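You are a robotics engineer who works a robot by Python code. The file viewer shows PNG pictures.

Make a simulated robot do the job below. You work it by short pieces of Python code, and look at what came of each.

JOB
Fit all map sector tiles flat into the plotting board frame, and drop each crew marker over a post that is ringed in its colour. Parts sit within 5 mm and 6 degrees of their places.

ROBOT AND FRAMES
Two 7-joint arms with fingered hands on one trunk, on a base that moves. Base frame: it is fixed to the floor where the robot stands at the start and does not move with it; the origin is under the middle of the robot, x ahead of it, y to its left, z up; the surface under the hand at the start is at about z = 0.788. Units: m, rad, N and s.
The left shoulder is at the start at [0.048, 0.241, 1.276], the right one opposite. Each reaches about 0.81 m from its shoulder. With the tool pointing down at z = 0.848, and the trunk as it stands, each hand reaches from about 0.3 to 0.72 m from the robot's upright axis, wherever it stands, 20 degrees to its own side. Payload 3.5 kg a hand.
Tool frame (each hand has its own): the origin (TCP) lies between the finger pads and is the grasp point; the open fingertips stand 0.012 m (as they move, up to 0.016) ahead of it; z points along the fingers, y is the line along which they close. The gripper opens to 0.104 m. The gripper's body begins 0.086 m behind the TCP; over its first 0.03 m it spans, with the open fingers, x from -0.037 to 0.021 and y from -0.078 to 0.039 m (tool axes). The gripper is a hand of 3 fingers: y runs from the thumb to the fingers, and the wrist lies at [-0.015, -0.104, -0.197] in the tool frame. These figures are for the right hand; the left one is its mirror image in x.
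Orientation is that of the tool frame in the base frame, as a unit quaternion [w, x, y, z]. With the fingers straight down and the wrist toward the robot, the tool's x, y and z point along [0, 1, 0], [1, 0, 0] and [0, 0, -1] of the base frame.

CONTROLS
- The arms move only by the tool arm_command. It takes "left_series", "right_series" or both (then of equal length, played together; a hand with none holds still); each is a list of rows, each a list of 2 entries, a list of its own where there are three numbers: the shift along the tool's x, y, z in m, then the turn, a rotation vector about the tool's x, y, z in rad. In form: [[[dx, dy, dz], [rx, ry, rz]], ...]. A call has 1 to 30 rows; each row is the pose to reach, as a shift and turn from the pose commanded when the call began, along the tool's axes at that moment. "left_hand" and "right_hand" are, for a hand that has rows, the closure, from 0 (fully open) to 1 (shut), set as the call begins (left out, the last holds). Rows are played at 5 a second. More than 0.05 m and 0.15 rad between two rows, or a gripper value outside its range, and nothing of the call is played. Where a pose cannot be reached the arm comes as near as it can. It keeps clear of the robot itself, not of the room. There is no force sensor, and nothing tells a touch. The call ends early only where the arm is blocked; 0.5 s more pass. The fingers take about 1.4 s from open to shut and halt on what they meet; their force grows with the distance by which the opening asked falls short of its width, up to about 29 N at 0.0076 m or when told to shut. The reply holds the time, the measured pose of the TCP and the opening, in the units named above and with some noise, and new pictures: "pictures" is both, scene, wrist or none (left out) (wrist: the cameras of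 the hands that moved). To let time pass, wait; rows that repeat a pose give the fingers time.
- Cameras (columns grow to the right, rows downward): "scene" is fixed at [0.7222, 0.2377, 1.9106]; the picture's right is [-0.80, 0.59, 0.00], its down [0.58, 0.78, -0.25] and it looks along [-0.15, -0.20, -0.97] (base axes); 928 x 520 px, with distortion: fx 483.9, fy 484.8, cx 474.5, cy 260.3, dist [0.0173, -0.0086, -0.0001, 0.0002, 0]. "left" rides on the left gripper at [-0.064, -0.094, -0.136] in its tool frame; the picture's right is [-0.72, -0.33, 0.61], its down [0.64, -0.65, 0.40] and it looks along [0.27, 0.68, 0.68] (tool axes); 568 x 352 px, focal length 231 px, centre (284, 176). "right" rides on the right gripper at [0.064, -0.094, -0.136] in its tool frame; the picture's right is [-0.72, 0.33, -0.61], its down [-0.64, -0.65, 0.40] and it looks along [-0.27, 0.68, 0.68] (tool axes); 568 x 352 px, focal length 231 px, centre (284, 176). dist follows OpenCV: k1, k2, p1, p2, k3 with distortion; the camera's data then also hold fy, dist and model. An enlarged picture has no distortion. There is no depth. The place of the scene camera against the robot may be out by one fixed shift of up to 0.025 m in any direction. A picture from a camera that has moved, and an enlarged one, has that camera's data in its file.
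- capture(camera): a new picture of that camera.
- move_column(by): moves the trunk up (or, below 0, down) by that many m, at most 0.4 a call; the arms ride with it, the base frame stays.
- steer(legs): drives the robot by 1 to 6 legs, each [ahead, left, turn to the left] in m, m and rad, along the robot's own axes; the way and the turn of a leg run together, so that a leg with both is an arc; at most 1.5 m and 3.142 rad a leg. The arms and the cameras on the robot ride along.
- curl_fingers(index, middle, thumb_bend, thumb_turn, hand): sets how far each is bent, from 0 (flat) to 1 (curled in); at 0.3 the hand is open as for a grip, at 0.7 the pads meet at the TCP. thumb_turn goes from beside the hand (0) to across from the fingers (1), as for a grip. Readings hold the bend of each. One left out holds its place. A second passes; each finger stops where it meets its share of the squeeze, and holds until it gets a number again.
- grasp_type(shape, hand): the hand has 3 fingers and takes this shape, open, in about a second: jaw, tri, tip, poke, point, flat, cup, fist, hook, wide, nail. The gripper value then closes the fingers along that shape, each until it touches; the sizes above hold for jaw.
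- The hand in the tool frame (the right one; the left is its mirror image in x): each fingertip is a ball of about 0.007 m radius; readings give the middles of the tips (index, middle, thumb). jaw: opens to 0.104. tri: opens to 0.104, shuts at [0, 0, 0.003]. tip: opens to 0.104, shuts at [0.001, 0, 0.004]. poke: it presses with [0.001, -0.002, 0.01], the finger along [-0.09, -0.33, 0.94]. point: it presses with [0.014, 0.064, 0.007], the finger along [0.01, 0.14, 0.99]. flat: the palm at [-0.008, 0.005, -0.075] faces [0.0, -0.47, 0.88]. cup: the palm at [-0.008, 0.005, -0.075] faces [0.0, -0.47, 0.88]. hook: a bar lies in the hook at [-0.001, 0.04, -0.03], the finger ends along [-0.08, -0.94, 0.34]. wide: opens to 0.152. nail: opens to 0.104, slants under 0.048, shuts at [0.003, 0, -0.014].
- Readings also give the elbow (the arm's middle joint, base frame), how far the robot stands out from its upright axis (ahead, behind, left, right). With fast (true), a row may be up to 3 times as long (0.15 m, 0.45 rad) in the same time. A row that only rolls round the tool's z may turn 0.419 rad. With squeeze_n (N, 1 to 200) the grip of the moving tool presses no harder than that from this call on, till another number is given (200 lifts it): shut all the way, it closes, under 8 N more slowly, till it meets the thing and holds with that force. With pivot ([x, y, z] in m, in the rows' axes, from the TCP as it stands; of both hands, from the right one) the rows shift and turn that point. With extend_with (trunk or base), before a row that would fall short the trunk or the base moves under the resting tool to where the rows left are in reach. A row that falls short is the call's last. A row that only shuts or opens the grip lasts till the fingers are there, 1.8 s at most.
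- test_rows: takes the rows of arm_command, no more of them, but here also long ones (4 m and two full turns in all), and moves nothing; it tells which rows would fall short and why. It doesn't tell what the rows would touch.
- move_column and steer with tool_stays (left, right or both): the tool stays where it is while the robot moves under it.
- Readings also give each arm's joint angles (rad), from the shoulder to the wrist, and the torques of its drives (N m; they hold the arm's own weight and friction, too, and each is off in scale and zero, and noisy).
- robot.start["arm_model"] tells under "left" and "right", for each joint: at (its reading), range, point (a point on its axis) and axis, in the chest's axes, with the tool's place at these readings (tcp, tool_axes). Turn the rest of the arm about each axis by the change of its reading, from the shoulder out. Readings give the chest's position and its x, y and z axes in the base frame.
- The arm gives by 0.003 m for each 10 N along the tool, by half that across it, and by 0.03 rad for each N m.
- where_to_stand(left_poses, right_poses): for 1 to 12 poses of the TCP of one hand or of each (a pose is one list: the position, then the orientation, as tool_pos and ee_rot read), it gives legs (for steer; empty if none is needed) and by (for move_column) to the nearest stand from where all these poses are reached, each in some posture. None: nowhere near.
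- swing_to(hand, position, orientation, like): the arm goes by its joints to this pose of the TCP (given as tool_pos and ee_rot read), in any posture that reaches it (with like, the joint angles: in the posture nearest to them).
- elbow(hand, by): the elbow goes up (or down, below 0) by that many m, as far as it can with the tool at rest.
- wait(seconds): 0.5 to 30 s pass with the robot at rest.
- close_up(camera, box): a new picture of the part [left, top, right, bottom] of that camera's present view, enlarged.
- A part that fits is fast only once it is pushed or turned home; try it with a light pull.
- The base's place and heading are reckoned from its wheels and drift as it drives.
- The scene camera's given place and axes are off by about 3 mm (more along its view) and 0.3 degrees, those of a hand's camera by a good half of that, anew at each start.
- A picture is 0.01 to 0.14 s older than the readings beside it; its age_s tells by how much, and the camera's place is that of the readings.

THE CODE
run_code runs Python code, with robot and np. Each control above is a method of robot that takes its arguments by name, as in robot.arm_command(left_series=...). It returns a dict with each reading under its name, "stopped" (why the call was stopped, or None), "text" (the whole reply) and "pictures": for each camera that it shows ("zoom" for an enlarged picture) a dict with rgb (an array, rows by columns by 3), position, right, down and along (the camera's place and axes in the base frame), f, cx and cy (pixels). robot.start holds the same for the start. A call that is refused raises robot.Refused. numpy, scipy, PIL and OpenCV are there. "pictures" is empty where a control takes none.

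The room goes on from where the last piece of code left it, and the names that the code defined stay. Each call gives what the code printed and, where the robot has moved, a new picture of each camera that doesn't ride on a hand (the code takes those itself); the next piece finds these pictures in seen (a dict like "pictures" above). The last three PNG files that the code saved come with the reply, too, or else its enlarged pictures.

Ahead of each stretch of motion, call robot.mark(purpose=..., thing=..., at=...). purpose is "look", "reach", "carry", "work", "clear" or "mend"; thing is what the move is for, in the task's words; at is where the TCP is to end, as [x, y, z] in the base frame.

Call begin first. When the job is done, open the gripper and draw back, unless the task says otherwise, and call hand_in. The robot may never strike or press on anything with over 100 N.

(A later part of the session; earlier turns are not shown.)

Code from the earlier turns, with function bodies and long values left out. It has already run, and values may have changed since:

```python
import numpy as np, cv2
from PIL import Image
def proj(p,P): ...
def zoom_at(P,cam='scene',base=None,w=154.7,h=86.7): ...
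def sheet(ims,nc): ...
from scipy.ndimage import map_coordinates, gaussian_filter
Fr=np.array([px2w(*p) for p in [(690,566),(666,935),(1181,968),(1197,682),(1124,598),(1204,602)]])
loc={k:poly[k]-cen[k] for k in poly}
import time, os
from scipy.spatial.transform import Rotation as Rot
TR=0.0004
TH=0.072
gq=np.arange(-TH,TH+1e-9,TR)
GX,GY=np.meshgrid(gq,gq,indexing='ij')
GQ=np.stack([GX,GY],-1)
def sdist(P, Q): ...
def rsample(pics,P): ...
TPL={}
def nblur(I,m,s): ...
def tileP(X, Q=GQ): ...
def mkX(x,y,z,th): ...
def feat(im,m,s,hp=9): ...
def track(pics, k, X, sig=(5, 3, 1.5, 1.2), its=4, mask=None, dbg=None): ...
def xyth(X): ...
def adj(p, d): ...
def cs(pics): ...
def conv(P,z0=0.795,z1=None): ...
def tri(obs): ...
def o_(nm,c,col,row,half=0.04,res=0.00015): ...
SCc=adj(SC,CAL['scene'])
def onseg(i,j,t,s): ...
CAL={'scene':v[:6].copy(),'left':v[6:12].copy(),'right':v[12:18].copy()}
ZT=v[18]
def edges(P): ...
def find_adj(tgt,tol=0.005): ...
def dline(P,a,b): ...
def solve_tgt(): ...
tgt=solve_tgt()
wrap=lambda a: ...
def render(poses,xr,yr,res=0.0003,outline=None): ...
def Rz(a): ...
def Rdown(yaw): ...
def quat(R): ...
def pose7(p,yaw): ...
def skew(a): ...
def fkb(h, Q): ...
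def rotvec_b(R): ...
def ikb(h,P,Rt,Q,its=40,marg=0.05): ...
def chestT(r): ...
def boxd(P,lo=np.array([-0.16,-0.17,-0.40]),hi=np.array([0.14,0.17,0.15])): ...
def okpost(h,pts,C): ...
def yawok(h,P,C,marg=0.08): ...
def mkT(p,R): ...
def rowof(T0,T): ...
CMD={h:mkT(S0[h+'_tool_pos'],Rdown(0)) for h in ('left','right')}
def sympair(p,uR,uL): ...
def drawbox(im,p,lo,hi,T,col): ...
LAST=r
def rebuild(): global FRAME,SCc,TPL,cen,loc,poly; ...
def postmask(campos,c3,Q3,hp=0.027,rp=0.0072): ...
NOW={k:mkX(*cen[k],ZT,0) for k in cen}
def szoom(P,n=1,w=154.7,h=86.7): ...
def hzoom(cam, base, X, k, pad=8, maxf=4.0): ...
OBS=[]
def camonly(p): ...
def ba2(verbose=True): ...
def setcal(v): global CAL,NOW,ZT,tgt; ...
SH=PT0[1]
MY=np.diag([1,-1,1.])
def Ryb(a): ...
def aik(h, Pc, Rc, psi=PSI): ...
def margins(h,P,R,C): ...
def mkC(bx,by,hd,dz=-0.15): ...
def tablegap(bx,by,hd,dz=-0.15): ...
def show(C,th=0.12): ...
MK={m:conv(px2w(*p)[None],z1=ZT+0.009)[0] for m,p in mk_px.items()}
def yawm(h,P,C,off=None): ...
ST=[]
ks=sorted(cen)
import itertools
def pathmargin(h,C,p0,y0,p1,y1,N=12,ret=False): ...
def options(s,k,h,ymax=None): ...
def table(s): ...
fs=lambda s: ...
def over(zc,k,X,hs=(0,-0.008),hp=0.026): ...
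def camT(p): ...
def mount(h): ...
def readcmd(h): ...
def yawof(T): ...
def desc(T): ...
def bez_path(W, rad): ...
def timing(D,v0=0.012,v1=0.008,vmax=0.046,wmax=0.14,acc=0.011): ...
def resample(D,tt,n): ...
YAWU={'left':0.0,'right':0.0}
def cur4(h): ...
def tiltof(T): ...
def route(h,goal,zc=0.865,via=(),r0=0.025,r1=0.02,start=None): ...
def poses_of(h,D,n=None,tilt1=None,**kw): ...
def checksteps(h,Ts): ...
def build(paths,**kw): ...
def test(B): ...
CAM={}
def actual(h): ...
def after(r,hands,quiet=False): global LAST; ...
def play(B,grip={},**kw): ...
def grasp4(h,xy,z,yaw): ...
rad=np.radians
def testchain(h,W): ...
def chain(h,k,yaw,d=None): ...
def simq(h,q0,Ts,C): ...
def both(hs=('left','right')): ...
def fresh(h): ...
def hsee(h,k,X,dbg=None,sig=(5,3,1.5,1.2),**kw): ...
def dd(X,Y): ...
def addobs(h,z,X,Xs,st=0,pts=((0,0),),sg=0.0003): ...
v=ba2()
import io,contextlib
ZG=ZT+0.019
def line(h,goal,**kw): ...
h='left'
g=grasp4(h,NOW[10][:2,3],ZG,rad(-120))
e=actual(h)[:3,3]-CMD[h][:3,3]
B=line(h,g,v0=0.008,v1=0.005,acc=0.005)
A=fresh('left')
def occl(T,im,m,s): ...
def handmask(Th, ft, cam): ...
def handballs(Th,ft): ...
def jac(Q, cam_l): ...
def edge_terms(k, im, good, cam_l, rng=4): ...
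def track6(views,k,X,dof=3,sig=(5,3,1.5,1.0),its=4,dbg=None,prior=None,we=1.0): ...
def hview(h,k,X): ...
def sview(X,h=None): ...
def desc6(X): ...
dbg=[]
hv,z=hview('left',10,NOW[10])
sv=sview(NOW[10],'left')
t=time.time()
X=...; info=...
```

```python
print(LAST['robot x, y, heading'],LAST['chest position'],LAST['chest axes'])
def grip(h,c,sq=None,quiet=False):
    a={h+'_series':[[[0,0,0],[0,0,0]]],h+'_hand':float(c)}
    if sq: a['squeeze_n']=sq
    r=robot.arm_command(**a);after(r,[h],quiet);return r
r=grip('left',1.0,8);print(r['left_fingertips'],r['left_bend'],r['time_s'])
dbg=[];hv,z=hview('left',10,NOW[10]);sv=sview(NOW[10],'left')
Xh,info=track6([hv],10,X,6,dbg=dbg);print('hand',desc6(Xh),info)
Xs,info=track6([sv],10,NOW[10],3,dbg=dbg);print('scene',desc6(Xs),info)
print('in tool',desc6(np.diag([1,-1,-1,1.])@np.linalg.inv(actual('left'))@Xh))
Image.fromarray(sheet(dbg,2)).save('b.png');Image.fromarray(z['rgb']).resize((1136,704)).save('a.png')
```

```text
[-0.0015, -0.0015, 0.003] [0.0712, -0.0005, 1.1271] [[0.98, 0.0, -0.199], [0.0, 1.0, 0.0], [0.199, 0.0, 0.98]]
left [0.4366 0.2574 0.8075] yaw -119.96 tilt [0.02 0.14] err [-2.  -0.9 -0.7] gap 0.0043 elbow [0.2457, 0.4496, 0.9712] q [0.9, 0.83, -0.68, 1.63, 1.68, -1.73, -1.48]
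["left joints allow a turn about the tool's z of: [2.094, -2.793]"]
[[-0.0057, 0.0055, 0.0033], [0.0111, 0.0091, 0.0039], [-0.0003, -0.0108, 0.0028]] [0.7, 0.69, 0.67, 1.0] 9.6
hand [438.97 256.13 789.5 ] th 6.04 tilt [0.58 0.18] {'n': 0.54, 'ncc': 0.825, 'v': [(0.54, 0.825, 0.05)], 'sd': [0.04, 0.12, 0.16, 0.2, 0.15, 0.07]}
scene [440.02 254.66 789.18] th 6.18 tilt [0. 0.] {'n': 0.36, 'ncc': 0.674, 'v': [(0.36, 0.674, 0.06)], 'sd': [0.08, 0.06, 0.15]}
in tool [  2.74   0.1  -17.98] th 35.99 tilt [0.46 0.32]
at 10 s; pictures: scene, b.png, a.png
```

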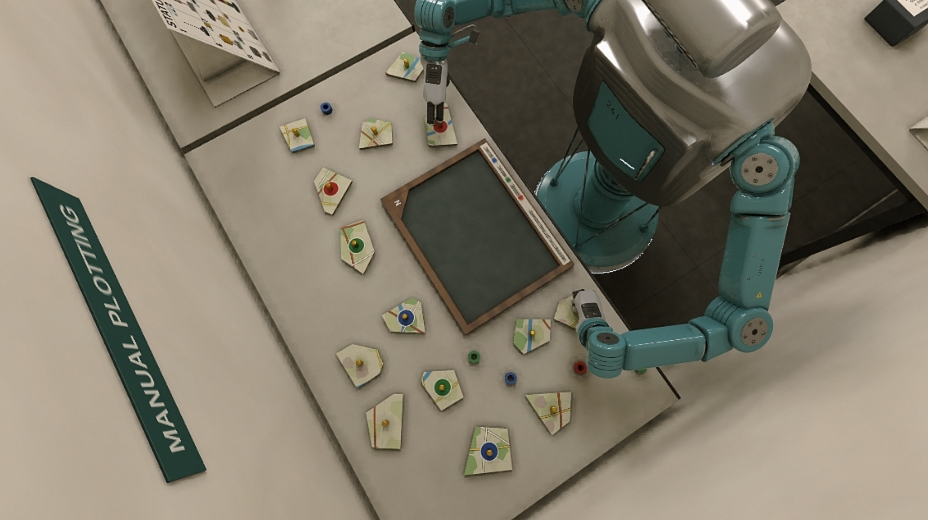

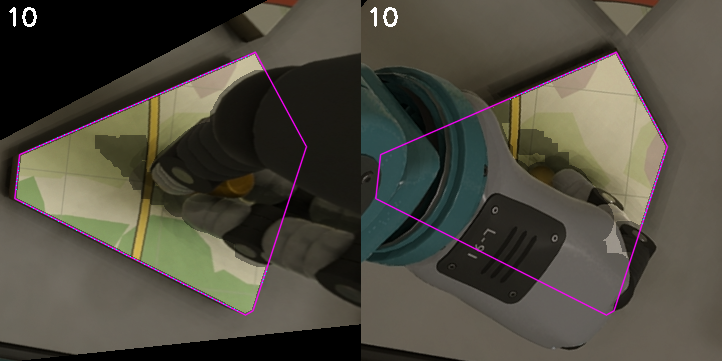

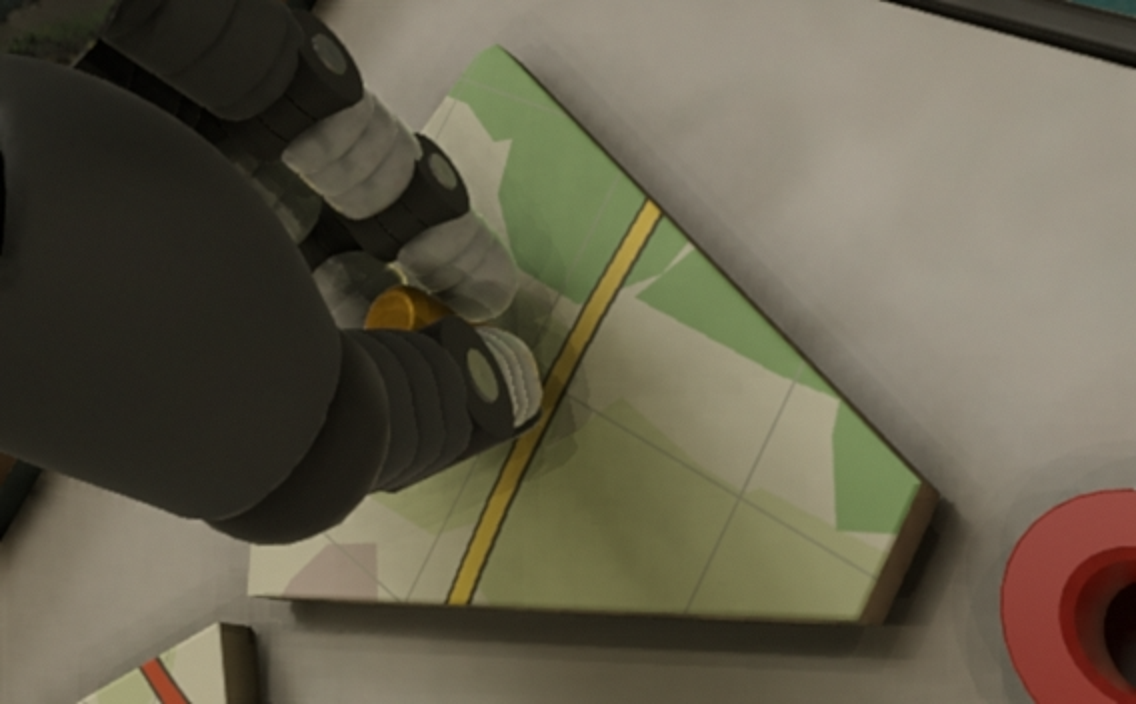

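```python
print('floor corner',tri([o_('left',Fr[0],228,236),o_('right',Fr[0],258,224)]),'top',tri([o_('scene',Fr[0],160,153),o_('left',Fr[0],123,57),o_('right',Fr[0],133,68)]),ZT)
ZP=ZT+0.006
HELD={};PLACED=[]
def tool_for(h,Xt,G):
    # vertical tool pose (x,y,z,yaw) that puts the held tile's centre and heading at Xt
    th0=xyth(mkT([0,0,0],Rdown(0))@G)[2];y=xyth(Xt)[2]-th0;c=YAWU[h]
    return np.array([*(Xt[:3,3]-Rdown(y)@G[:3,3]),y])
def unwrap_to(g,ref): g=g.copy();g[3]=ref+wrap(g[3]-ref);return g
def carry_check(h,k,G,S):
    # least clearance of the carried tile to posts, tiles, markers and the frame
    worst=(1,None)
    for p in S:
        X=mkT(p[:3],Rdown(p[3]))@G;P=tileP(X,loc[k])[:,:2];zb=X[2,3]-0.008
        for j,Y in NOW.items():
            if j==k: continue
            c=max(-sdist(P,Y[:2,3])-0.0055,zb-Y[2,3]-0.026)
            if c<worst[0]: worst=(c,'post %d'%j)
            if np.linalg.norm(Y[:2,3]-X[:2,3])<0.15:
                Q=tileP(Y,loc[j])[:,:2];c=max(min(-sdist(P,Q).max(),-sdist(Q,P).max()),zb-Y[2,3])
                if c<worst[0]: worst=(c,'tile %d'%j)
        for m,q in MK.items():
            c=max(-sdist(P,q)-0.0135,zb-ZT-0.009)
            if c<worst[0]: worst=(c,m)
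    return round(worst[0]*1e3,1),worst[1]
h='left';k=10;G=np.linalg.inv(actual(h))@Xh;HELD[h]=(k,G)
Xt=mkX(*tgt[k][:2],ZP+0.0125,tgt[k][2]);g=unwrap_to(tool_for(h,Xt,G),YAWU[h]+tgt[k][2]);print(g,np.degrees(g[3]))
D=route(h,g,zc=0.875,r0=0.045,r1=0.03);B=build({h:D},v0=0.006,v1=0.005,acc=0.009);print(test(B),carry_check(h,k,G,D[::3]))
s=simq(h,LAST[h+'_joint angles'],B[h][0],chestT(LAST));print('guess',s[-1][0].round(2),s[-1][1].round(3),min(a[1][2] for a in s).round(3))
```

```text
floor corner (array([0.66292007, 0.12182335, 0.78995036]), [0.00054, 0.00054]) top (array([0.68368796, 0.13889317, 0.79543145]), [0.00027, 0.00025, 3e-05]) 0.7891811688109268
[ 0.45445208 -0.10618879  0.82566145 -0.57489446] -32.93902638537074
(True, '17 rows: every row is in reach') (np.float64(7.9), 'tile 9')
guess [ 1.    0.01 -1.15  1.78  0.35 -1.55  0.74] [0.315 0.217 0.921] 0.921
at 10 s; pictures: scene
```

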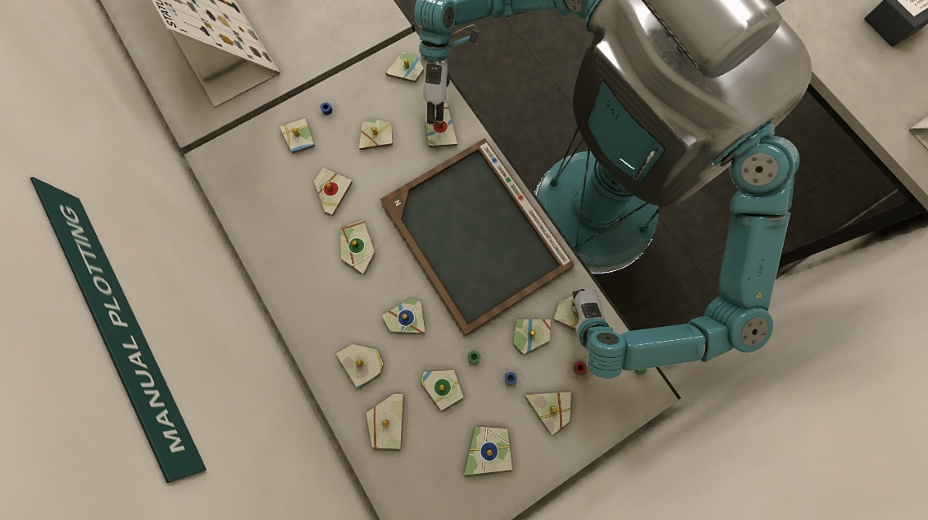

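```python
robot.mark(purpose='carry',thing='map sector tile',at=g[:3].round(4).tolist())
r=play(B);print(r['left_fingertips'])
def look(h,save=True):
    k,G=HELD[h];A=fresh(h);X0=A@G;dbg=[];hv,z=hview(h,k,X0)
    Xh,info=track6([hv],k,X0,6,dbg=dbg);print(' hand ',desc6(Xh),info)
    G2=np.linalg.inv(A)@Xh;print(' in tool',desc6(np.diag([1,-1,-1,1.])@G2));HELD[h]=(k,G2)
    Xs,info2=track6([sview(Xh,h)],k,Xh,3,dbg=dbg);print(' scene',desc6(Xs),info2)
    if save: Image.fromarray(np.hstack(dbg+[np.vstack([CAM[h]['rgb'],np.zeros((9,568,3),np.uint8)])])).save('a.png')
    return Xh,Xs,info,info2
Xh,Xs,_,_=look('left');print('target',desc6(Xt))
```

```text
left [ 0.4552 -0.1057  0.8258] yaw -32.75 tilt [-0.23  0.1 ] err [0.7 0.4 0.2] gap 0.0043 elbow [0.3136, 0.2149, 0.9153] q [0.97, -0.0, -1.12, 1.78, 0.32, -1.56, 0.72]
["left joints allow a turn about the tool's z of: [2.269, -0.873]"]
[[-0.0063, 0.0039, 0.0029], [0.0108, 0.0083, 0.0046], [-0.0012, -0.0096, 0.0023]]
 hand  [ 455.82 -103.09  808.31] th 95.52 tilt [0.3  3.99] {'n': 0.61, 'ncc': 0.881, 'v': [(0.61, 0.881, 0.1)], 'sd': [0.05, 0.16, 0.19, 0.15, 0.11, 0.08]}
 in tool [  2.66   0.91 -17.53] th 38.27 tilt [3.56 1.66]
 scene [ 456.08 -103.82  808.28] th 95.53 tilt [0.3  3.99] {'n': 0.44, 'ncc': 0.871, 'v': [(0.44, 0.871, 0.12)], 'sd': [0.06, 0.04, 0.09]}
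target [ 455.86 -103.83  807.68] th 93.06 tilt [0. 0.]
at 13 s; pictures: scene, a.png
```

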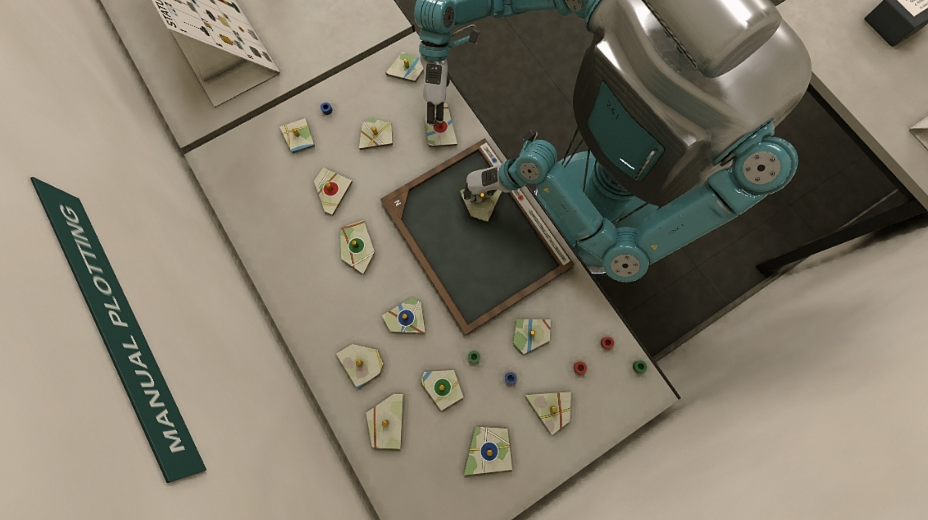

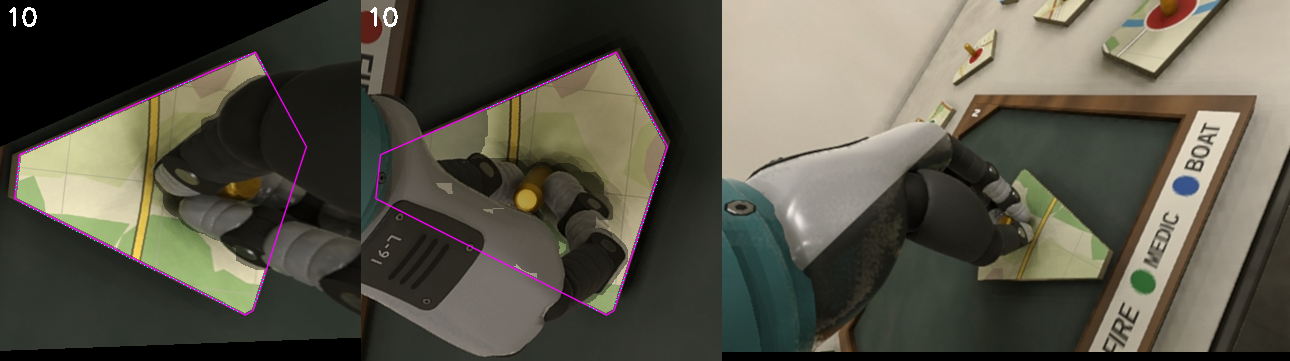

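```python
time.sleep(2)
Xh2,Xs2,_,_=look('left',False)
A=actual('left');z1=zoom_at(A[:3,3]+[0,0,-0.008],'left',adj(CAM['left'],CAL['left']),94.7,58.7);z2=zoom_at(A[:3,3],'scene',SCc,80,45)
z3=zoom_at(A[:3,3],'right',adj(robot.capture(camera='right')['pictures']['right'],CAL['right']),94.7,58.7)
Image.fromarray(np.vstack([np.hstack([z1['rgb'],z3['rgb']]),cv2.resize(z2['rgb'],(1136,634))])).save('a.png')
```

```text
hand  [ 455.75 -103.11  808.38] th 95.49 tilt [0.3  4.03] {'n': 0.62, 'ncc': 0.877, 'v': [(0.62, 0.877, 0.1)], 'sd': [0.04, 0.15, 0.18, 0.14, 0.11, 0.07]}
 in tool [  2.6    0.96 -17.46] th 38.25 tilt [3.59 1.68]
 scene [ 456.1  -103.8   808.35] th 95.53 tilt [0.3  4.03] {'n': 0.44, 'ncc': 0.869, 'v': [(0.44, 0.869, 0.12)], 'sd': [0.06, 0.04, 0.09]}
at 13 s; pictures: a.png
```

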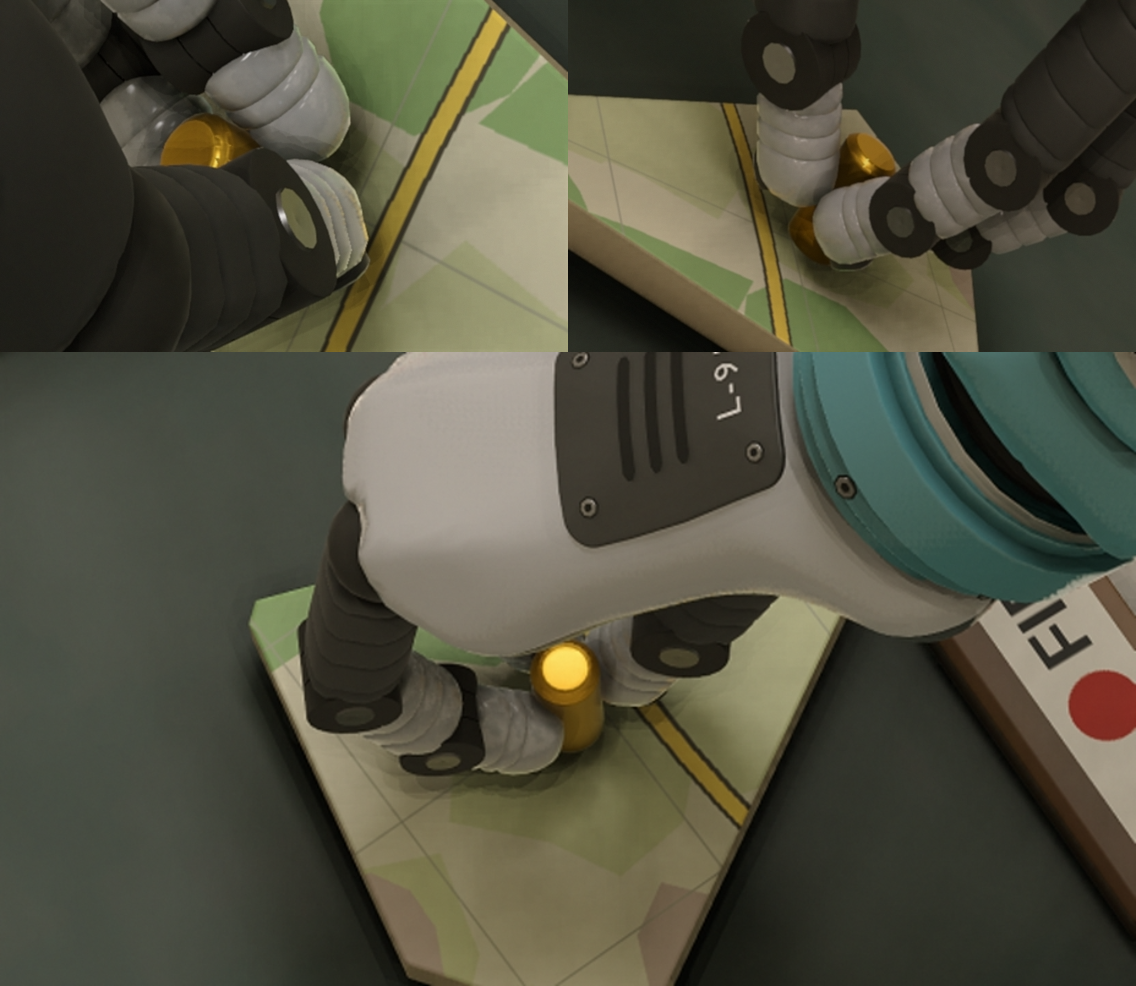

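```python
def interpT(A,B,t):
    return mkT(A[:3,3]*(1-t)+B[:3,3]*t,Rot.from_rotvec(t*Rot.from_matrix(B[:3,:3]@A[:3,:3].T).as_rotvec()).as_matrix()@A[:3,:3])
def move_held(h,Xn,legs,quiet=False,**kw):
    # legs: [(pose of the held thing, rows)], reached by the same move of the hand
    Gi=np.linalg.inv(Xn)@CMD[h];Ts=[];a=Xn
    for Xw,n in legs:
        Ts+=[interpT(a,Xw,(i+1)/n)@Gi for i in range(n)];a=Xw
    y=YAWU[h]+wrap(yawof(Ts[-1])-YAWU[h]);B={h:(Ts,np.array([*Ts[-1][:3,3],y]))}
    ok,msg=test(B)
    if not ok: raise RuntimeError(msg)
    return play(B,**kw)
ZP=0.7958
def at(k,dz,p=None): p=tgt[k] if p is None else p;return mkX(p[0],p[1],ZP+dz,p[2])
robot.mark(purpose='carry',thing='map sector tile',at=[0.4545,-0.1055,0.814])
r=move_held('left',Xs2,[(at(10,0.0095),2),(at(10,0.0005),3)]);print(r['left_fingertips'])
Xh,Xs,_,_=look('left');print('target',desc6(at(10,0.0005)))
```

```text
left [ 0.4525 -0.1061  0.8141] yaw -35.73 tilt [-0.53 -4.03] err [-0.4 -0.1  0.7] gap 0.0043 elbow [0.3068, 0.2259, 0.914] q [0.96, 0.04, -1.18, 1.82, 0.27, -1.49, 0.71]
["left joints allow a turn about the tool's z of: [2.269, -1.047]"]
[[-0.0063, 0.0039, 0.0029], [0.0111, 0.0095, 0.0036], [-0.0012, -0.0096, 0.0023]]
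 hand  [ 454.66 -103.55  797.01] th 92.64 tilt [-0.1   0.33] {'n': 0.6, 'ncc': 0.878, 'v': [(0.6, 0.878, 0.04)], 'sd': [0.04, 0.13, 0.15, 0.15, 0.12, 0.07]}
 in tool [  2.77   0.76 -17.22] th 38.29 tilt [3.79 2.2 ]
 scene [ 455.3  -104.23  797.01] th 92.70 tilt [-0.1   0.33] {'n': 0.48, 'ncc': 0.739, 'v': [(0.48, 0.739, 0.04)], 'sd': [0.06, 0.04, 0.08]}
target [ 455.86 -103.83  796.3 ] th 93.06 tilt [0. 0.]
at 15 s; pictures: scene, a.png
```

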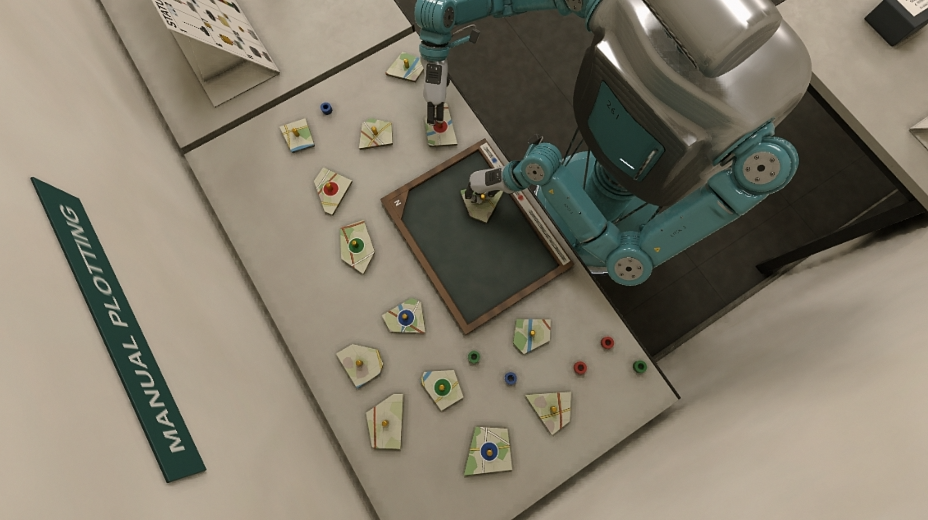

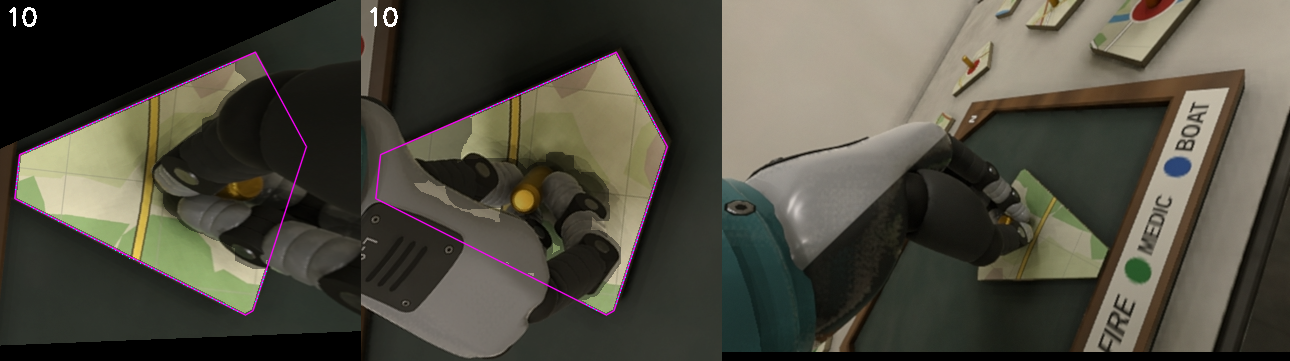

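```python
robot.mark(purpose='clear',thing='map sector tile',at=CMD['left'][:3,3].round(4).tolist())
r=grip('left',0.68);print(r['left_fingertips'],r['time_s'])
Xh,Xs,_,_=look('left');print('target',desc6(at(10,0)))
```

```text
left [ 0.4521 -0.1055  0.8134] yaw -35.68 tilt [-0.44 -3.93] err [-0.8  0.5 -0.1] gap 0.0338 elbow [0.3085, 0.2272, 0.9101] q [0.96, 0.04, -1.18, 1.82, 0.27, -1.49, 0.71]
["left joints allow a turn about the tool's z of: [2.269, -1.047]"]
[[-0.0057, 0.0244, 0.0044], [0.0109, 0.0237, 0.0039], [0.0, -0.0254, 0.0025]] 16.2
 hand  [ 454.42 -102.87  797.81] th 92.64 tilt [-0.02  0.23] {'n': 0.45, 'ncc': 0.947, 'v': [(0.45, 0.947, 0.09)], 'sd': [0.06, 0.18, 0.22, 0.15, 0.16, 0.07]}
 in tool [  2.98   0.6  -15.67] th 38.24 tilt [3.62 2.09]
 scene [ 455.47 -103.99  797.8 ] th 92.87 tilt [-0.02  0.23] {'n': 0.46, 'ncc': 0.822, 'v': [(0.46, 0.822, 0.1)], 'sd': [0.06, 0.04, 0.1]}
target [ 455.86 -103.83  795.8 ] th 93.06 tilt [0. 0.]
at 16 s; pictures: scene, a.png
```

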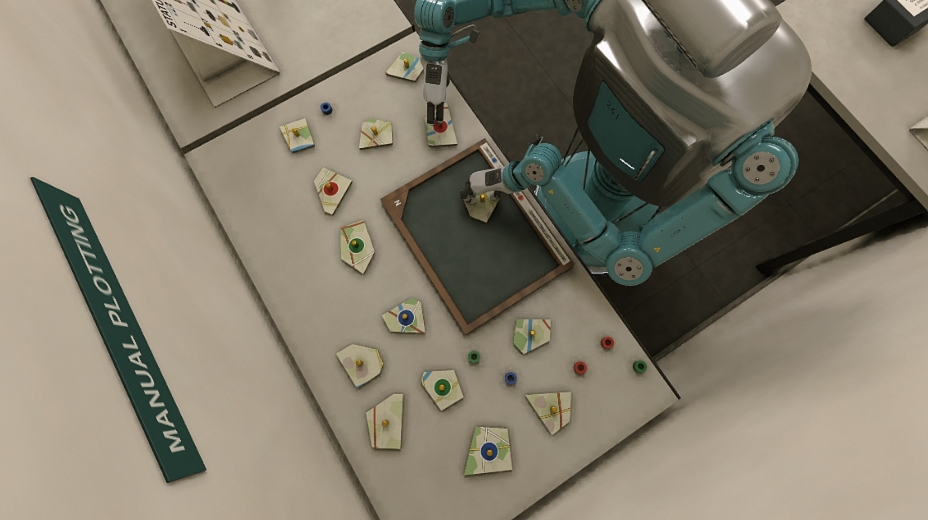

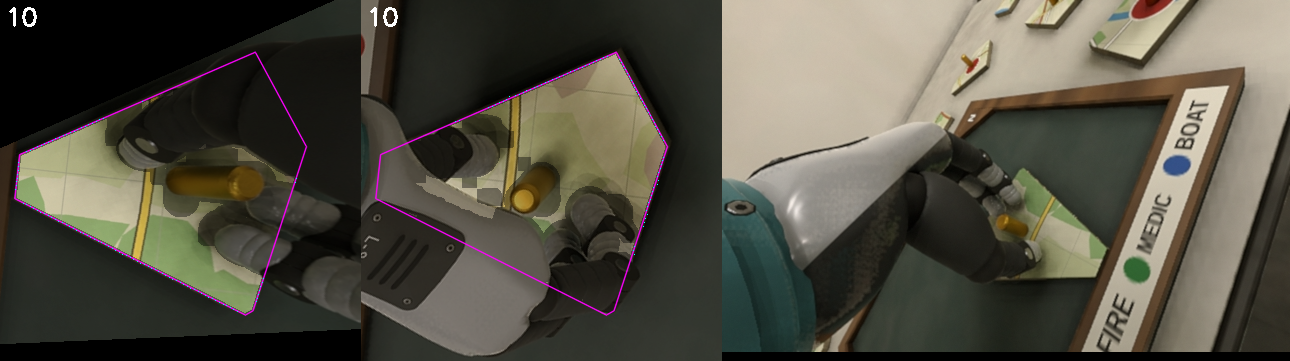

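```python
ZP=0.7972;NOW[10]=mkX(Xs[0,3],Xs[1,3],ZP,xyth(Xs)[2]);PLACED=[10];del HELD['left']
YU=np.radians(np.arange(-300,301,10))
def yawmu(h,P,C,off):
    # margin over unwrapped yaw (YU+off), joints followed from the natural direction
    P=np.array(P);n=len(P);R=np.array([Rdown(y+o) for o in off for y in YU]);m,Q,ez=margins(h,np.repeat(P,len(YU),0),R,C)
    m=m[...,0].reshape(n,len(YU),-1);Q=Q[...,0,:].reshape(n,len(YU),-1,7);sh=C[:3,:3]@(SH if h=='left' else SH@MY)+C[:3,3];out=[]
    for i in range(n):
        i0=np.abs(YU+off[i]-np.arctan2(*(P[i]-sh)[1::-1])).argmin();q=Q[i][...,[4,6]];u=np.unwrap(q,axis=0);u-=(u-q)[i0]
        out.append(np.where(np.abs(u-q).max(-1)<1,m[i],-1).max(1))
    return np.array(out)
todo=[k for k in ks if k not in PLACED];TURN={k:wrap(tgt[k][2]-xyth(NOW[k])[2]) for k in ks}
t=time.time();PKU={};PLU={};MKM={}
for s in ST:
    C=mkC(*s)
    for h in ('left','right'):
        PKU[s,h]=yawmu(h,[[*NOW[k][:2,3],ZG] for k in ks],C,np.zeros(14))
        PLU[s,h]=yawmu(h,[[*tgt[k][:2],ZG+0.015] for k in ks],C,np.array([TURN[k] for k in ks]))
        MKM[s,h]=yawm(h,[[*p,0.797] for p in MK.values()],C).max(1)
print(time.time()-t)
HS=('left','right');PKA=np.array([[PKU[s,h] for h in HS] for s in ST]);PLA=np.array([[PLU[s,h] for h in HS] for s in ST])
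def shift(a,n):
    o=np.full_like(a,-1)
    if n>0: o[...,:-n]=a[...,n:]
    else: o[...,-n:]=a[...,:n]
    return o
PLB=PLA.copy()
for k in ks:
    if abs(TURN[k])>2.4: PLB[:,:,k]=np.maximum(PLA[:,:,k],shift(PLA[:,:,k],-36*int(np.sign(TURN[k])))-0.1)
CR=np.array([np.minimum(PKA[i][None],PLB).max(-1) for i in range(len(ST))])  # pick stand, place stand, hand, tile
SAME=np.array([CR[i,i].max(0) for i in range(len(ST))])
names=list(MK);opt={'r':(6,12),'g':(3,5),'b':(2,4)}
def mscore(i):
    s=ST[i];f=lambda m,k:max(min(MKM[s,h][names.index(m)],PLU[s,h][k].max()) for h in HS)
    return min(max(min(f(c+'1',a),f(c+'2',b)),min(f(c+'1',b),f(c+'2',a))) for c,(a,b) in opt.items())
MS=np.array([mscore(i) for i in range(len(ST))]);fin=np.where(MS>0.25)[0];print([(fs(ST[i]),round(MS[i],2)) for i in fin])
iA=len(ST)-1;need=[0,1,2,3,4,5,6,7];resl=[]
def dist(a,b): return np.hypot(a[0]-b[0],a[1]-b[1])+0.3*abs(a[2]-b[2])
for f_ in fin:
    for i in range(len(ST)):
        b1=np.maximum.reduce([SAME[iA],SAME[i],SAME[f_],CR[iA,i].max(0)])
        M=np.maximum.reduce([np.broadcast_to(b1,SAME.shape),SAME,CR[i].max(1)-0.05,CR[:,f_].max(1)-0.05])[:,need]
        for j in np.argsort(-M.min(1))[:2]: resl.append((min(M[j].min(),0.42)-0.15*(dist(ST[iA],ST[i])+dist(ST[i],ST[j])+dist(ST[j],ST[f_])),i,j,f_))
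resl.sort(reverse=True)
def explain(seq):
    for k in need:
        o=[(round(float(CR[a,b,hh,k]),2),'%d>%d%s'%(n,n+d,'LR'[hh])) for n,a in enumerate(seq) for d in (0,1) if n+d<len(seq) for b in [seq[n+d]] for hh in (0,1) if CR[a,b,hh,k]>0.22]
        print('   ',k,sorted(o,reverse=True)[:5])
for sc,i,j,f_ in resl[:40:8]: print(round(sc,2),fs(ST[i]),fs(ST[j]),fs(ST[f_]));explain([iA,i,j,f_])
```

```text
25.254053831100464
[('(0.007,-0.300,-45)', np.float64(0.29)), ('(0.011,-0.225,-45)', np.float64(0.31)), ('(0.015,-0.150,-45)', np.float64(0.31)), ('(0.022,-0.300,-30)', np.float64(0.38)), ('(0.026,-0.225,-30)', np.float64(0.39)), ('(0.031,-0.150,-30)', np.float64(0.33)), ('(0.099,0.000,-30)', np.float64(0.3)), ('(0.101,-0.300,-15)', np.float64(0.32)), ('(0.041,-0.300,-15)', np.float64(0.35)), ('(0.105,-0.225,-15)', np.float64(0.32)), ('(0.045,-0.225,-15)', np.float64(0.5)), ('(0.110,-0.150,-15)', np.float64(0.27)), ('(0.050,-0.150,-15)', np.float64(0.46)), ('(0.114,-0.075,-15)', np.float64(0.35)), ('(0.054,-0.075,-15)', np.float64(0.46)), ('(0.178,0.000,-15)', np.float64(0.27)), ('(0.118,0.000,-15)', np.float64(0.37)), ('(0.058,0.000,-15)', np.float64(0.41)), ('(0.123,0.075,-15)', np.float64(0.26)), ('(0.063,0.075,-15)', np.float64(0.36)), ('(0.170,-0.300,0)', np.float64(0.36)), ('(0.110,-0.300,0)', np.float64(0.54)), ('(0.050,-0.300,0)', np.float64(0.57)), ('(0.115,-0.225,0)', np.float64(0.49)), ('(0.055,-0.225,0)', np.float64(0.67)), ('(0.179,-0.150,0)', np.float64(0.26)), ('(0.119,-0.150,0)', np.float64(0.49)), ('(0.059,-0.150,0)', np.float64(0.68)), ('(0.183,-0.075,0)', np.float64(0.38)), ('(0.123,-0.075,0)', np.float64(0.52)), ('(0.063,-0.075,0)', np.float64(0.54)), ('(0.188,0.000,0)', np.float64(0.28)), ('(0.128,0.000,0)', np.float64(0.32)), ('(0.068,0.000,0)', np.float64(0.29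)), ('(0.136,0.150,0)', np.float64(0.31)), ('(0.076,0.150,0)', np.float64(0.33)), ('(0.152,-0.300,15)', np.float64(0.61)), ('(0.092,-0.300,15)', np.float64(0.65)), ('(0.157,-0.225,15)', np.float64(0.57)), ('(0.097,-0.225,15)', np.float64(0.68)), ('(0.037,-0.225,15)', np.float64(0.39)), ('(0.161,-0.150,15)', np.float64(0.44)), ('(0.101,-0.150,15)', np.float64(0.45)), ('(0.041,-0.150,15)', np.float64(0.36)), ('(0.165,-0.075,15)', np.float64(0.26)), ('(0.054,0.075,15)', np.float64(0.39)), ('(0.118,0.150,15)', np.float64(0.32)), ('(0.058,0.150,15)', np.float64(0.37)), ('(0.134,-0.300,30)', np.float64(0.42)), ('(0.139,-0.225,30)', np.float64(0.39)), ('(0.032,0.000,30)', np.float64(0.33)), ('(0.036,0.075,30)', np.float64(0.34)), ('(0.015,-0.075,45)', np.float64(0.26)), ('(0.019,0.000,45)', np.float64(0.27)), ('(0.024,0.075,45)', np.float64(0.32))]
0.25 (0.096,0.075,30) (0.148,0.150,45) (0.139,-0.225,30)
    0 [(0.49, '2>3R')]
    1 [(0.64, '2>3R'), (0.37, '1>1R')]
    2 [(0.45, '2>3R')]
    3 [(0.6, '2>3R'), (0.27, '1>1R')]
    4 [(0.41, '1>1R'), (0.4, '2>3R')]
    5 [(0.43, '1>1R'), (0.4, '3>3R'), (0.37, '2>3R'), (0.26, '1>2R')]
    6 [(0.49, '3>3R')]
    7 [(0.39, '3>3R')]
0.25 (0.068,0.000,0) (0.148,0.150,45) (0.139,-0.225,30)
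    0 [(0.49, '2>3R')]
    1 [(0.64, '2>3R')]
    2 [(0.45, '2>3R')]
    3 [(0.6, '2>3R')]
    4 [(0.4, '2>3R'), (0.4, '1>1L')]
    5 [(0.4, '3>3R'), (0.37, '2>3R')]
    6 [(0.49, '3>3R')]
    7 [(0.39, '3>3R')]
0.24 (0.152,0.225,45) (0.006,-0.225,45) (0.019,0.000,45)
    0 [(0.48, '1>2R')]
    1 [(0.81, '1>2R')]
    2 [(0.51, '1>2R'), (0.23, '1>1R')]
    3 [(0.7, '1>2R'), (0.35, '3>3R')]
    4 [(0.47, '3>3R'), (0.4, '1>2R')]
    5 [(0.48, '2>2R'), (0.46, '1>2R'), (0.4, '3>3R'), (0.37, '2>3R'), (0.25, '1>1R')]
    6 [(0.48, '2>2R'), (0.4, '2>3R')]
    7 [(0.42, '2>2R')]
0.23 (0.075,-0.075,45) (0.148,0.150,45) (0.139,-0.225,30)
    0 [(0.49, '2>3R')]
    1 [(0.64, '2>3R'), (0.43, '1>1R')]
    2 [(0.45, '2>3R')]
    3 [(0.6, '2>3R'), (0.36, '1>1R')]
    4 [(0.41, '1>1R'), (0.4, '2>3R')]
    5 [(0.4, '3>3R'), (0.39, '1>1R'), (0.37, '2>3R')]
    6 [(0.49, '3>3R'), (0.4, '1>1R')]
    7 [(0.39, '3>3R')]
0.23 (0.084,0.075,45) (0.006,-0.225,45) (0.178,0.000,-15)
    0 [(0.81, '3>3L')]
    1 [(0.87, '1>2R'), (0.33, '1>1R')]
    2 [(0.48, '1>2R')]
    3 [(0.89, '1>2R')]
    4 [(0.67, '3>3L'), (0.43, '1>2R'), (0.27, '1>1R')]
    5 [(0.48, '2>3R'), (0.48, '2>2R'), (0.42, '1>2R'), (0.35, '3>3R'), (0.35, '3>3L')]
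    6 [(0.48, '2>2R')]
    7 [(0.42, '2>2R')]
at 16 s; pictures: none, as the robot has not moved
```

```python
def search(tau,need,start,mth=0.28,top=8):
    bit=lambda a:((a[...,need]>tau)*(1<<np.arange(len(need)))).sum(-1)
    sm=bit(SAME);cm=bit(CR);full=(1<<len(need))-1;pc=np.array([bin(x).count('1') for x in range(full+1)]);out=[]
    for f_ in np.where(MS>mth)[0]:
        miss=full&~(sm[start]|sm[f_]|sm[:,None]|sm[None,:])
        cov=cm[start,:,0][:,None]|cm[start,:,1][:,None]|cm[:,:,0]|cm[:,:,1]|cm[:,f_,0][None]|cm[:,f_,1][None]
        for i,j in zip(*np.where((pc[miss]<=2)&((miss&~cov)==0))):
            slots=[(cm[a,b,hh],n,hh) for n,(a,b) in enumerate(((start,i),(i,j),(j,f_))) for hh in (0,1)];mb=[b for b in range(len(need)) if miss[i,j]>>b&1]
            for pm in itertools.permutations(slots,len(mb)):
                if all(s[0]>>b&1 for s,b in zip(pm,mb)):
                    c=sum(dist(ST[a],ST[b])+0.15*(a!=b) for a,b in ((start,i),(i,j),(j,f_)))
                    out.append((round(c,2),i,j,f_,[(need[b],s[1],'LR'[s[2]]) for s,b in zip(pm,mb)]));break
    out.sort(key=lambda o:o[0]);return out[:top]
for tau in (0.25,0.3,0.35,0.4):
    print('tau',tau)
    for c,i,j,f_,asg in search(tau,need,iA): print('  ',c,fs(ST[i]),fs(ST[j]),fs(ST[f_]),asg,'mk %.2f'%MS[f_])
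```

```text
tau 0.25
   1.17 (0.201,0.225,0) (0.188,0.000,0) (0.076,0.150,0) [(3, 1, 'R'), (7, 2, 'R')] mk 0.33
   1.27 (0.192,0.075,0) (0.148,0.075,-45) (0.011,-0.225,-45) [(1, 2, 'L')] mk 0.31
   1.29 (0.067,0.150,-15) (0.148,0.075,-45) (0.011,-0.225,-45) [(1, 2, 'L')] mk 0.31
   1.3 (0.136,0.150,0) (0.148,0.075,-45) (0.011,-0.225,-45) [(1, 2, 'L')] mk 0.31
   1.31 (0.136,0.150,0) (0.153,0.150,-45) (0.011,-0.225,-45) [(1, 2, 'L')] mk 0.31
   1.32 (0.136,0.150,0) (0.168,0.150,-30) (0.022,-0.300,-30) [(1, 2, 'L')] mk 0.38
   1.32 (0.188,0.000,0) (0.178,0.150,15) (0.139,-0.225,30) [(2, 2, 'R'), (3, 2, 'L')] mk 0.39
   1.33 (0.083,-0.150,30) (0.165,0.225,30) (0.118,0.150,15) [(0, 2, 'R')] mk 0.32
tau 0.3
   1.34 (0.165,0.225,30) (0.148,-0.075,30) (0.139,-0.225,30) [(0, 1, 'R')] mk 0.39
   1.34 (0.165,0.225,30) (0.152,0.000,30) (0.139,-0.225,30) [(0, 1, 'R'), (4, 2, 'R')] mk 0.39
   1.35 (0.165,0.225,30) (0.092,0.000,30) (0.139,-0.225,30) [(0, 1, 'R')] mk 0.39
   1.36 (0.165,0.225,30) (0.096,0.075,30) (0.139,-0.225,30) [(0, 1, 'R'), (3, 2, 'R')] mk 0.39
   1.36 (0.165,0.225,30) (0.101,0.150,30) (0.139,-0.225,30) [(0, 1, 'R'), (3, 2, 'R')] mk 0.39
   1.38 (0.136,0.150,0) (0.153,0.150,-45) (0.007,-0.300,-45) [(1, 2, 'L')] mk 0.29
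   1.38 (0.196,0.150,0) (0.153,0.150,-45) (0.011,-0.225,-45) [] mk 0.31
   1.39 (0.136,0.150,0) (0.093,0.150,-45) (0.007,-0.300,-45) [(1, 2, 'L')] mk 0.29
tau 0.35
   1.52 (0.136,0.150,0) (0.157,0.225,-45) (0.007,-0.300,-45) [(1, 2, 'L')] mk 0.29
   1.52 (0.141,0.225,0) (0.157,0.225,-45) (0.007,-0.300,-45) [(1, 2, 'L')] mk 0.29
   1.56 (0.178,0.150,15) (0.148,0.075,-45) (0.007,-0.300,-45) [(2, 1, 'R'), (3, 2, 'L')] mk 0.29
   1.56 (0.178,0.150,15) (0.159,0.000,-30) (0.007,-0.300,-45) [(2, 1, 'R'), (3, 2, 'L')] mk 0.29
   1.56 (0.178,0.150,15) (0.164,0.075,-30) (0.007,-0.300,-45) [(2, 1, 'R'), (3, 2, 'L')] mk 0.29
   1.56 (0.178,0.150,15) (0.168,0.150,-30) (0.007,-0.300,-45) [(2, 1, 'R'), (3, 2, 'L')] mk 0.29
   1.57 (0.196,0.150,0) (0.157,0.225,-45) (0.007,-0.300,-45) [(3, 1, 'R')] mk 0.29
   1.57 (0.178,0.150,15) (0.153,0.150,-45) (0.007,-0.300,-45) [(2, 1, 'R'), (3, 2, 'L')] mk 0.29
tau 0.4
at 16 s; pictures: none, as the robot has not moved
```

```python
for c,i,j,f_,asg in search(0.3,need,iA)[:1]: explain([iA,i,j,f_])
def down_goal(h,k,zg=0.019):
    A=fresh(h);hv,z=hview(h,k,NOW[k]);X,info=track6([hv],k,NOW[k],3)
    print(' hand cam vs scene',dd(X,NOW[k]),info['v'])
    if info['ncc']<0.6: raise RuntimeError('poor match')
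    c=cur4(h);g=grasp4(h,X[:2,3],X[2,3]+zg,c[3]);g[:2]-=(A[:3,3]-c[:3])[:2]
    return g
def hover_path(h,k,yaw,z=0.85,zc=0.868,via=()):
    return route(h,grasp4(h,NOW[k][:2,3],z,rad(yaw)),zc=zc,via=via,r0=0.022,r1=0.015)
def down_path(h,g): return bez_path([cur4(h),g],[])
def merge(*Bs):
    B={h:b[h] for b in Bs for h in b};n=max(len(b[0]) for b in B.values())
    return {h:(Ts+[Ts[-1]]*(n-len(Ts)),S) for h,(Ts,S) in B.items()}
def run(B,grip={},**kw):
    ok,msg=test(B)
    if not ok: raise RuntimeError(msg)
    return play(B,grip,**kw)
def elbow_low(B):
    for h in B:
        s=simq(h,LAST[h+'_joint angles'],B[h][0],chestT(LAST));e=np.array([a[1] for a in s]);i=e[:,2].argmin();print(' elbow guess',h,'lowest',e[i].round(3),'end',e[-1].round(3),s[-1][0].round(2))
g=down_goal('right',12)
B=merge(build({'right':down_path('right',g)},v0=0.008,v1=0.005,acc=0.005),build({'left':hover_path('left',8,-20)},v0=0.008))
elbow_low(B)
robot.mark(purpose='reach',thing='map sector tile',at=g[:3].round(4).tolist())
r=run(B)
def intool(h,k):
    A=fresh(h);hv,z=hview(h,k,NOW[k]);X,info=track6([hv],k,NOW[k],4);print(' post in tool',((np.linalg.inv(A)@X)[:3,3]*1e3).round(1),dd(X,NOW[k]),'z %.1f'%(X[2,3]*1e3),info['v']);return X
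X=intool('right',12)
```

```text
0 [(0.38, '1>2R')]
    1 [(0.67, '1>2R'), (0.6, '2>3R'), (0.52, '2>2R')]
    2 [(0.31, '1>1R')]
    3 [(0.67, '1>2R'), (0.65, '2>3R'), (0.42, '2>2R')]
    4 [(0.38, '2>3R'), (0.36, '2>2R'), (0.36, '1>2R')]
    5 [(0.4, '3>3R'), (0.4, '1>2R'), (0.38, '2>3R'), (0.38, '2>2R'), (0.31, '1>1R')]
    6 [(0.49, '3>3R'), (0.48, '2>2R'), (0.41, '2>3R')]
    7 [(0.39, '3>3R')]
 hand cam vs scene [ 0.06 -0.06 -0.03] [(0.86, 0.908, 0.08)]
 elbow guess right lowest [ 0.1   -0.448  0.902] end [ 0.1   -0.448  0.902] [ 0.11  0.73  0.24  2.09  1.18 -1.47 -0.53]
 elbow guess left lowest [0.311 0.223 0.915] end [0.254 0.459 0.992] [ 0.97  0.86 -0.51  1.38  1.11 -1.19 -0.18]
right [ 0.4197 -0.3343  0.8088] yaw 44.93 tilt [-0.13 -0.02] err [-1.3 -1.4  0.6] gap 0.0359 elbow [0.1006, -0.4478, 0.9036] q [0.11, 0.74, 0.24, 2.1, 1.18, -1.46, -0.52]
left [0.6209 0.3854 0.8496] yaw -20.04 tilt [ 0.06 -0.11] err [ 0.5  1.1 -0.4] gap 0.034 elbow [0.2544, 0.4583, 0.9898] q [0.96, 0.85, -0.48, 1.39, 1.09, -1.2, -0.18]
["left joints allow a turn about the tool's z of: [0.873, -2.443]", "right joints allow a turn about the tool's z of: [2.269, -3.142]"]
 post in tool [-2.5 -0.5 19.4] [-0.79 -1.29 -0.01] z 789.4 [(0.64, 0.886, 0.09)]
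at 20 s; pictures: scene, 295_zoom.png, 301_zoom.png
```

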